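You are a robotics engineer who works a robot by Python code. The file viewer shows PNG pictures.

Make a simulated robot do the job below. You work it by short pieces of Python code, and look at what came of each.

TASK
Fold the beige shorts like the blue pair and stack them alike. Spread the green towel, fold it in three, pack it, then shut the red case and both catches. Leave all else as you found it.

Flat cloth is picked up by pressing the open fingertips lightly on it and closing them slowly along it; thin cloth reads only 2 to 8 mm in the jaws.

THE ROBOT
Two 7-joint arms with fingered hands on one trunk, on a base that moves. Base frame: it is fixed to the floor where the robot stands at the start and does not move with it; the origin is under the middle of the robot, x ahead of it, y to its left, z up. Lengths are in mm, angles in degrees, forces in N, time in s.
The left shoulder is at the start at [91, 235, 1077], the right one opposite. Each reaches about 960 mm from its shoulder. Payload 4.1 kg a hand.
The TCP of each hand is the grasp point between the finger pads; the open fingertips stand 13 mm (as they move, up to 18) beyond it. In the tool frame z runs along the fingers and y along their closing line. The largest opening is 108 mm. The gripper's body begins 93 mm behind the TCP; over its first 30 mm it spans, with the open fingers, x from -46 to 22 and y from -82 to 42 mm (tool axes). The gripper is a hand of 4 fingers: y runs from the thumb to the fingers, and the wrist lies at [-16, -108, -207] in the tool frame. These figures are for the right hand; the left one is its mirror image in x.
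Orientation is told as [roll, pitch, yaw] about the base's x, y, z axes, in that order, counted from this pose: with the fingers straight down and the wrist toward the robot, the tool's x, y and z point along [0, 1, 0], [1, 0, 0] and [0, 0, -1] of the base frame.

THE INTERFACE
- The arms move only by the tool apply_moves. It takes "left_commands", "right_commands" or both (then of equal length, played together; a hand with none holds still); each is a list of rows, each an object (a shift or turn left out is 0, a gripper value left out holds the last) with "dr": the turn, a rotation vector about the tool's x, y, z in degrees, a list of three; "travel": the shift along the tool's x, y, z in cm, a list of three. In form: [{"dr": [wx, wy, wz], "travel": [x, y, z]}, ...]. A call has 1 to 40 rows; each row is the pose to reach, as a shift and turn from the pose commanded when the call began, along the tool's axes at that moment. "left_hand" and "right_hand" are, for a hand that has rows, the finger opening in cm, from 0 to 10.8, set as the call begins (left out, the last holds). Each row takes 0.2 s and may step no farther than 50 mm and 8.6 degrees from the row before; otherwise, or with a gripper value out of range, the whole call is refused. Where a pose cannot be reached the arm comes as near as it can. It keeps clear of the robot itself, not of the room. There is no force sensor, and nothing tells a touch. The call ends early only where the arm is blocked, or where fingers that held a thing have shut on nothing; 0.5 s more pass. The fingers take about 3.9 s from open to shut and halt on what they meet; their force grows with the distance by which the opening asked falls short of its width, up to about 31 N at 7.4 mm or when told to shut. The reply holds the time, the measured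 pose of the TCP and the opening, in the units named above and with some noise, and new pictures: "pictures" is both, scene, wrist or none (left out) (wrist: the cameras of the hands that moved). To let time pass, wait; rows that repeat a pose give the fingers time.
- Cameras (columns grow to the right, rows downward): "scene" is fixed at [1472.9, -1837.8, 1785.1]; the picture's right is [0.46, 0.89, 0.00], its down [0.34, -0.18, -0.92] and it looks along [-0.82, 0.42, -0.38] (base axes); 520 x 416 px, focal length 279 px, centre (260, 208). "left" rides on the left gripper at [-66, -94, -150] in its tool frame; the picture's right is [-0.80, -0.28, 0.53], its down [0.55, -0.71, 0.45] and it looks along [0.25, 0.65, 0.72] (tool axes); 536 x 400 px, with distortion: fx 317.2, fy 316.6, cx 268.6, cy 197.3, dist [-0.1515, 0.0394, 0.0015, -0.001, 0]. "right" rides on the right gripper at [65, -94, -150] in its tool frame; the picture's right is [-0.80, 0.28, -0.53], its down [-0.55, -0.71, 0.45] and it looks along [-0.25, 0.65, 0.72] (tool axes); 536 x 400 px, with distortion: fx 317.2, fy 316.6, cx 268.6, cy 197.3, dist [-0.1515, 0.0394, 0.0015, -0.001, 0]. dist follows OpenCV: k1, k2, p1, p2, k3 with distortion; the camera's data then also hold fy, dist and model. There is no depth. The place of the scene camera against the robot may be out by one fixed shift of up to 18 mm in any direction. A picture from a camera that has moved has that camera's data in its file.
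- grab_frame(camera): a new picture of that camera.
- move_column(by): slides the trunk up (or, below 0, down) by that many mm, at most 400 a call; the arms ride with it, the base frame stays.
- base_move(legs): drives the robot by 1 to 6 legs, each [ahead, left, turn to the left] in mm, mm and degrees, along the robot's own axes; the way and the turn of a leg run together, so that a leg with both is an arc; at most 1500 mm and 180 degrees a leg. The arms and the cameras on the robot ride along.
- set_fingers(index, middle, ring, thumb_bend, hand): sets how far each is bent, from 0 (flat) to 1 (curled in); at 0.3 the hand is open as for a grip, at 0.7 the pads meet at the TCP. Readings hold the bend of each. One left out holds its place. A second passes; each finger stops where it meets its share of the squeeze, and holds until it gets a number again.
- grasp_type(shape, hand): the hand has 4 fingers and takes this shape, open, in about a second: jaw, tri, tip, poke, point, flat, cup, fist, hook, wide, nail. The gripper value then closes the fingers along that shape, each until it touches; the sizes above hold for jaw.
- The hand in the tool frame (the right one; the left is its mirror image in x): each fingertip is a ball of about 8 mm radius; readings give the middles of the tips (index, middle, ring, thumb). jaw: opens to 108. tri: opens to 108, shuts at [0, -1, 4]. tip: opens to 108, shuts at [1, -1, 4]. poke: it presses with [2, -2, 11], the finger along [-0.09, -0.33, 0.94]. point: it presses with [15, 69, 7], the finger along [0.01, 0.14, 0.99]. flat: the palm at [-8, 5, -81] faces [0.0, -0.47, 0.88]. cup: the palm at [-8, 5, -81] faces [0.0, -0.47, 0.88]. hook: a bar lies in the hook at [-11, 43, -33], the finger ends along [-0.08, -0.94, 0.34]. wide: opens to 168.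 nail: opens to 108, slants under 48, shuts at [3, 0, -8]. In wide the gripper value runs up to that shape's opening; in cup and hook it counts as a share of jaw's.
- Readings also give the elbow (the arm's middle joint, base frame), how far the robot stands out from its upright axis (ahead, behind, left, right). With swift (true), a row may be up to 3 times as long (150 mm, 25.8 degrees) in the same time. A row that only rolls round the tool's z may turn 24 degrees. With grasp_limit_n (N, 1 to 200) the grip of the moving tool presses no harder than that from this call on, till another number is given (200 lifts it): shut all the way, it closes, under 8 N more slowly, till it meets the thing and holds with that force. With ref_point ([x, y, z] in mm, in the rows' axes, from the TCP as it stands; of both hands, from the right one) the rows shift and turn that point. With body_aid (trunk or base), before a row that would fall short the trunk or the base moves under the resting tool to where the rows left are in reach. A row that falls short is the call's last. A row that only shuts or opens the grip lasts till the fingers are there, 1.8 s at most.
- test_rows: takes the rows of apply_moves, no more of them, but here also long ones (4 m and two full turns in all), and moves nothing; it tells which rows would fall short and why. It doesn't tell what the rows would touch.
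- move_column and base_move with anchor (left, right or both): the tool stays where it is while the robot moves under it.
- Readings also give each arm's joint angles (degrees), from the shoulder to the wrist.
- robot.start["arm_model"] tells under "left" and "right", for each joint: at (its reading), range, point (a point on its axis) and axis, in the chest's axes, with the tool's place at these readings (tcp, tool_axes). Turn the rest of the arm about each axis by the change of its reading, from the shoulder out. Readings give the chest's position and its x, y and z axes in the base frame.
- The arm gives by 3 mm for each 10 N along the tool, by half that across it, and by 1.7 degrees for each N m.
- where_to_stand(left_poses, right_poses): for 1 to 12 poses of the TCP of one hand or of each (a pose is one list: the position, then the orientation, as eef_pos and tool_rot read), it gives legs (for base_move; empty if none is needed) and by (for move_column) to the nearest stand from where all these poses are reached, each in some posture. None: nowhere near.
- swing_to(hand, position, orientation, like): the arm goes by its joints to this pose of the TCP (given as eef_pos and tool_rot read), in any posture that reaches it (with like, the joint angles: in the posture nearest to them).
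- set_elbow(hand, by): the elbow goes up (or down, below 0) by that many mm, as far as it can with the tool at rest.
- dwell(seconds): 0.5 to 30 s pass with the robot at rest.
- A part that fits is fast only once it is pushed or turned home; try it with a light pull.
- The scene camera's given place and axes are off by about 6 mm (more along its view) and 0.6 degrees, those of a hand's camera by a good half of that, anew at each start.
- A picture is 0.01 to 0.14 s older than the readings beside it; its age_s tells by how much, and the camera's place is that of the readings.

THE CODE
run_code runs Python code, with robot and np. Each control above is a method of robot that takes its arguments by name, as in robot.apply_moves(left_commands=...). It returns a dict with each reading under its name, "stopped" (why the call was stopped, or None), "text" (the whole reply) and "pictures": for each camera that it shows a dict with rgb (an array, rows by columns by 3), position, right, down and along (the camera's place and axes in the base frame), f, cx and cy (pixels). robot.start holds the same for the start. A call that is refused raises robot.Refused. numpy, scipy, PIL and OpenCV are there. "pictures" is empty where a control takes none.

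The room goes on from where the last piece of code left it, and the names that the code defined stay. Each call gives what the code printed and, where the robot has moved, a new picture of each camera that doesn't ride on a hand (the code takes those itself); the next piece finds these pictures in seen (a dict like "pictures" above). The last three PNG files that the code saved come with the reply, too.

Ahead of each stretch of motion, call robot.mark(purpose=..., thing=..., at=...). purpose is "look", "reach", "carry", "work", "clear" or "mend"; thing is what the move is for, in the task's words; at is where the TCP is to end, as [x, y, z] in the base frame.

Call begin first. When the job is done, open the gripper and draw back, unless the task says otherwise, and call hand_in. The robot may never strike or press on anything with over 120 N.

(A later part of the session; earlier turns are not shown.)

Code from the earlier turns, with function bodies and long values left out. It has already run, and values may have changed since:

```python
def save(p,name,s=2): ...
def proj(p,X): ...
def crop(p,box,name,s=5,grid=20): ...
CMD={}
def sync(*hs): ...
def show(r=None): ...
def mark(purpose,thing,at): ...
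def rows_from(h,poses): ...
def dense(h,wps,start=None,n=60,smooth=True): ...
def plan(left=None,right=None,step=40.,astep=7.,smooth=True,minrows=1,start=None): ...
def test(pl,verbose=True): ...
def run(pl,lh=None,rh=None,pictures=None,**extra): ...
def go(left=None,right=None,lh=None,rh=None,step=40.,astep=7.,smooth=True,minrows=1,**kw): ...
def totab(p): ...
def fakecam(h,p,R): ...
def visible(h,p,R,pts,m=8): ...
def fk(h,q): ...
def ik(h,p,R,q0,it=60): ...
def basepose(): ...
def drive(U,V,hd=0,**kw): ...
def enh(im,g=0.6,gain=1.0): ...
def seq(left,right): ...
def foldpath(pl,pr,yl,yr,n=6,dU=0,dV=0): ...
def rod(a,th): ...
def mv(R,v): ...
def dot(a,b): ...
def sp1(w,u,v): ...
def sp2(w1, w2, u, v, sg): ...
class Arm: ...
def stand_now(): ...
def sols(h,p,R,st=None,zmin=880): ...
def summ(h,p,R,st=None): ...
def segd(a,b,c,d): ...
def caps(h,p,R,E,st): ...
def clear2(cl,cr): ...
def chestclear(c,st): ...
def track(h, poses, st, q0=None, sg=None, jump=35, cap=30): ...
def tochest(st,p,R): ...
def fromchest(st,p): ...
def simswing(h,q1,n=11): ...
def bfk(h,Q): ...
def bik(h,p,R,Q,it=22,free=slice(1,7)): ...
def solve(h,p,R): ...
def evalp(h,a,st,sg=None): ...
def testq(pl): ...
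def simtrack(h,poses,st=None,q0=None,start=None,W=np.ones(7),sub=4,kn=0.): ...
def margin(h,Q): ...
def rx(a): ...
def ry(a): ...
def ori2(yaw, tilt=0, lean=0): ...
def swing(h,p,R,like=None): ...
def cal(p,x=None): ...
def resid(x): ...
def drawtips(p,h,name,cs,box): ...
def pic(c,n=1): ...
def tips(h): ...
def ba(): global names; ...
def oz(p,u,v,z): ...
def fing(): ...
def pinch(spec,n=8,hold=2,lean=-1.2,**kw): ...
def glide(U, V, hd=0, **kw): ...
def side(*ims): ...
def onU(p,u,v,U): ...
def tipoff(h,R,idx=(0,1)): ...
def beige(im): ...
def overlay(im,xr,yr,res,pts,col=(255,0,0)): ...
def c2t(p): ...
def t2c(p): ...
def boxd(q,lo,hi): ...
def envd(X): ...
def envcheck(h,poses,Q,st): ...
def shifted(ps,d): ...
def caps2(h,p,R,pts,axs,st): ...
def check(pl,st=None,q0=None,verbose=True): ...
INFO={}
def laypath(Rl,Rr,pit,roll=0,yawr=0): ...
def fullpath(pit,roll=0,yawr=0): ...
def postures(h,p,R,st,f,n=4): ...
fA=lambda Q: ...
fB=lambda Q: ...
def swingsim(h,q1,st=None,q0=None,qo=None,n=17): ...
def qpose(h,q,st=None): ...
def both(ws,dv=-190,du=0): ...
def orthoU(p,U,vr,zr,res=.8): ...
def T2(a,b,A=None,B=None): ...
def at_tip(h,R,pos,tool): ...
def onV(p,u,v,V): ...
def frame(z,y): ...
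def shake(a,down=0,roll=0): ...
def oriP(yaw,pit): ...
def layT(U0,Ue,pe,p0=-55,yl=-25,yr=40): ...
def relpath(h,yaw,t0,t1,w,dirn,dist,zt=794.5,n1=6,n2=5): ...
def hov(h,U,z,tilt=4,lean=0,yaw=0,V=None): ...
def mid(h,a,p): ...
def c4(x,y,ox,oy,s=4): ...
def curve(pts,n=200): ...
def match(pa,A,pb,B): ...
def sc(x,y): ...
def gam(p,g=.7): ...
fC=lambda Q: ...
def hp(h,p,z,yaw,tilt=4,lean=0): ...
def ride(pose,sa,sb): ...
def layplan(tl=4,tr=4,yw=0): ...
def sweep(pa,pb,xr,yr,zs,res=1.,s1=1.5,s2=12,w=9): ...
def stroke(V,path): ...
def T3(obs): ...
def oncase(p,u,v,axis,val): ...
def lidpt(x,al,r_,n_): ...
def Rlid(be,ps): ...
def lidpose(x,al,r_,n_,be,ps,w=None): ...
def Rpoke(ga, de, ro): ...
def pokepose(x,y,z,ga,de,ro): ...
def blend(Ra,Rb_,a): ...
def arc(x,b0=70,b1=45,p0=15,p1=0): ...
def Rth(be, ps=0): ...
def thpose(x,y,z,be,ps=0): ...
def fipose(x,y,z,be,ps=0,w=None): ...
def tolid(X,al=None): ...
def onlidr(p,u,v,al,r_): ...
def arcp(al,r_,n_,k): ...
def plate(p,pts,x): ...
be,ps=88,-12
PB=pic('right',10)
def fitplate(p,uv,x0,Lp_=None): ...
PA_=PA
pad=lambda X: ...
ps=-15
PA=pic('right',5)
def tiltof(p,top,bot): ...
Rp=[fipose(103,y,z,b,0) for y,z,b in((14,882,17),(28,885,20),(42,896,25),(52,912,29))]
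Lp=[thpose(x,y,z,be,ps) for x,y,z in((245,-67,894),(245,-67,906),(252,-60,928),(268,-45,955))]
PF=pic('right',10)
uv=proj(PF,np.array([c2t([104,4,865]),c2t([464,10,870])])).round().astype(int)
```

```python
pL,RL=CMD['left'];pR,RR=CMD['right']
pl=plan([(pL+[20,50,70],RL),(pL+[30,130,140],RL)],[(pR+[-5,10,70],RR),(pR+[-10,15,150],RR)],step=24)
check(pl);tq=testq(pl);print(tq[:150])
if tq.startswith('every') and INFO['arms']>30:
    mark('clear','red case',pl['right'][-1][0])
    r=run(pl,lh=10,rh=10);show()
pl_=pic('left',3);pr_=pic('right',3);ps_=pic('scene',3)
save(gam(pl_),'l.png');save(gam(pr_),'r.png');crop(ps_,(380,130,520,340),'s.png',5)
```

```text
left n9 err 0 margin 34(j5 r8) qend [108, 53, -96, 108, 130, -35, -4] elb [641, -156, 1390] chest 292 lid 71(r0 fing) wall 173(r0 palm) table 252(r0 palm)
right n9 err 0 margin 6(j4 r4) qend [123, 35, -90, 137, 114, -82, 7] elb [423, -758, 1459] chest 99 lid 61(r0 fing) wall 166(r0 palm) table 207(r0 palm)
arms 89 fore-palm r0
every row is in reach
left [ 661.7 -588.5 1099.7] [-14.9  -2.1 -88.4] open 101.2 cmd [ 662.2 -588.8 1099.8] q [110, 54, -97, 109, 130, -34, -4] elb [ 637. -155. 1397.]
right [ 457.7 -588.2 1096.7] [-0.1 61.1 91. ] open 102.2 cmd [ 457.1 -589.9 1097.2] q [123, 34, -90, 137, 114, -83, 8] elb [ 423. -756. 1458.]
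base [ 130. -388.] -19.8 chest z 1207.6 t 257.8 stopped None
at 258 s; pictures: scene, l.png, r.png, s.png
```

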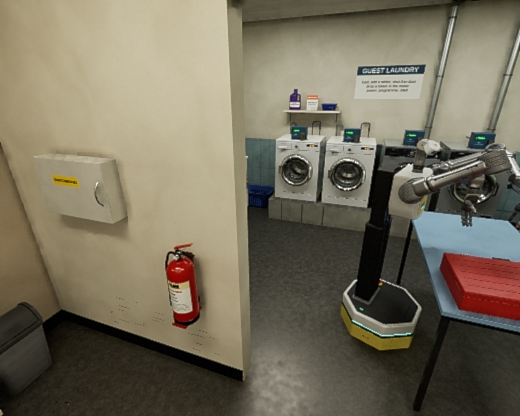

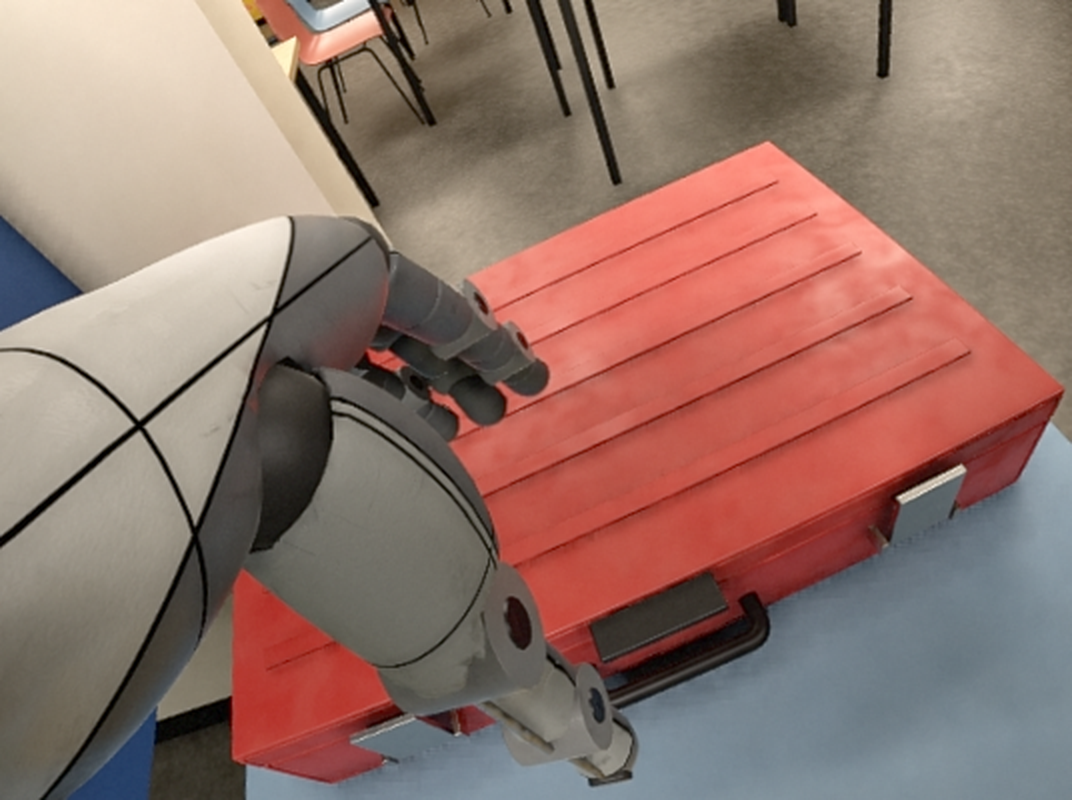

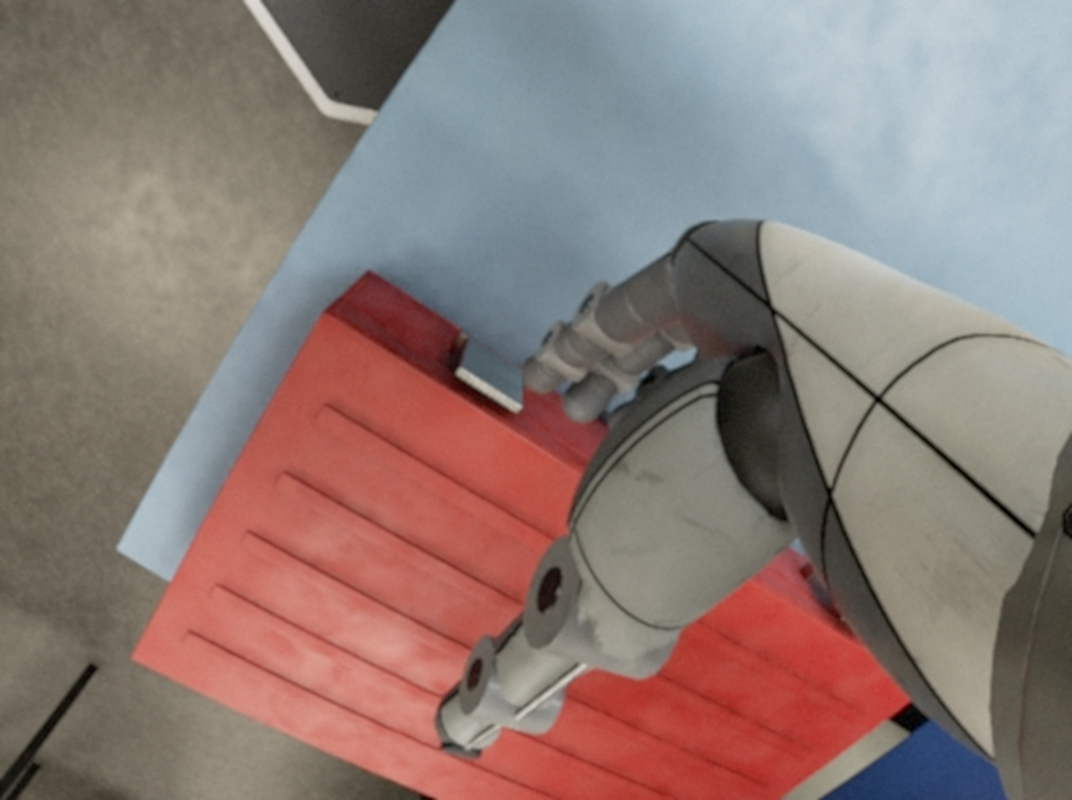

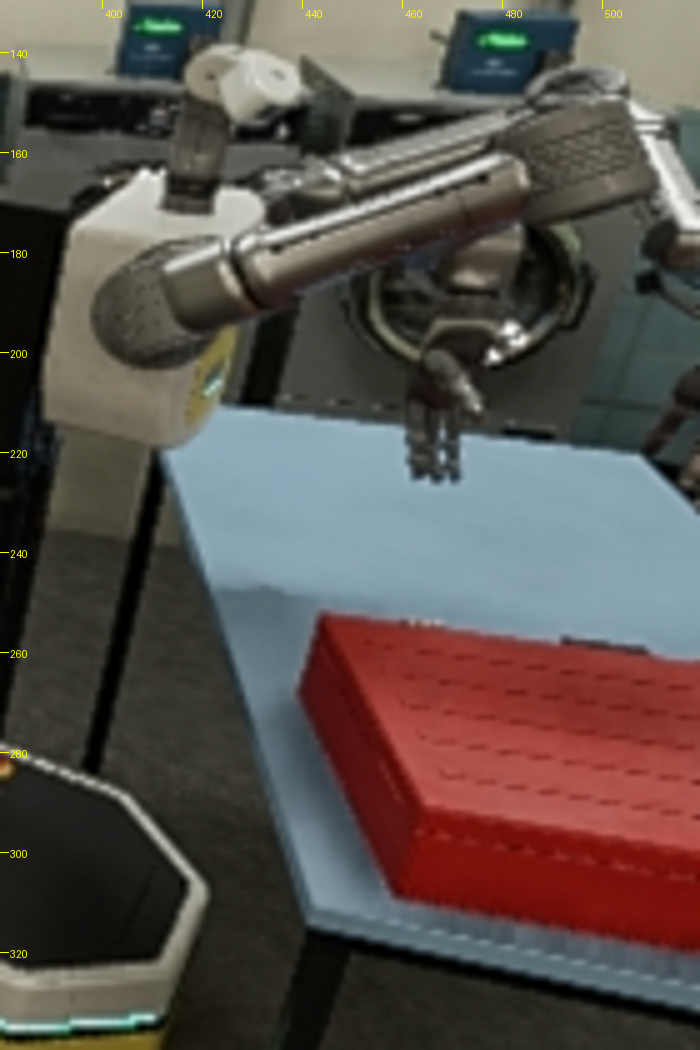

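Request:
hand_in()

```text
Handed in.
```

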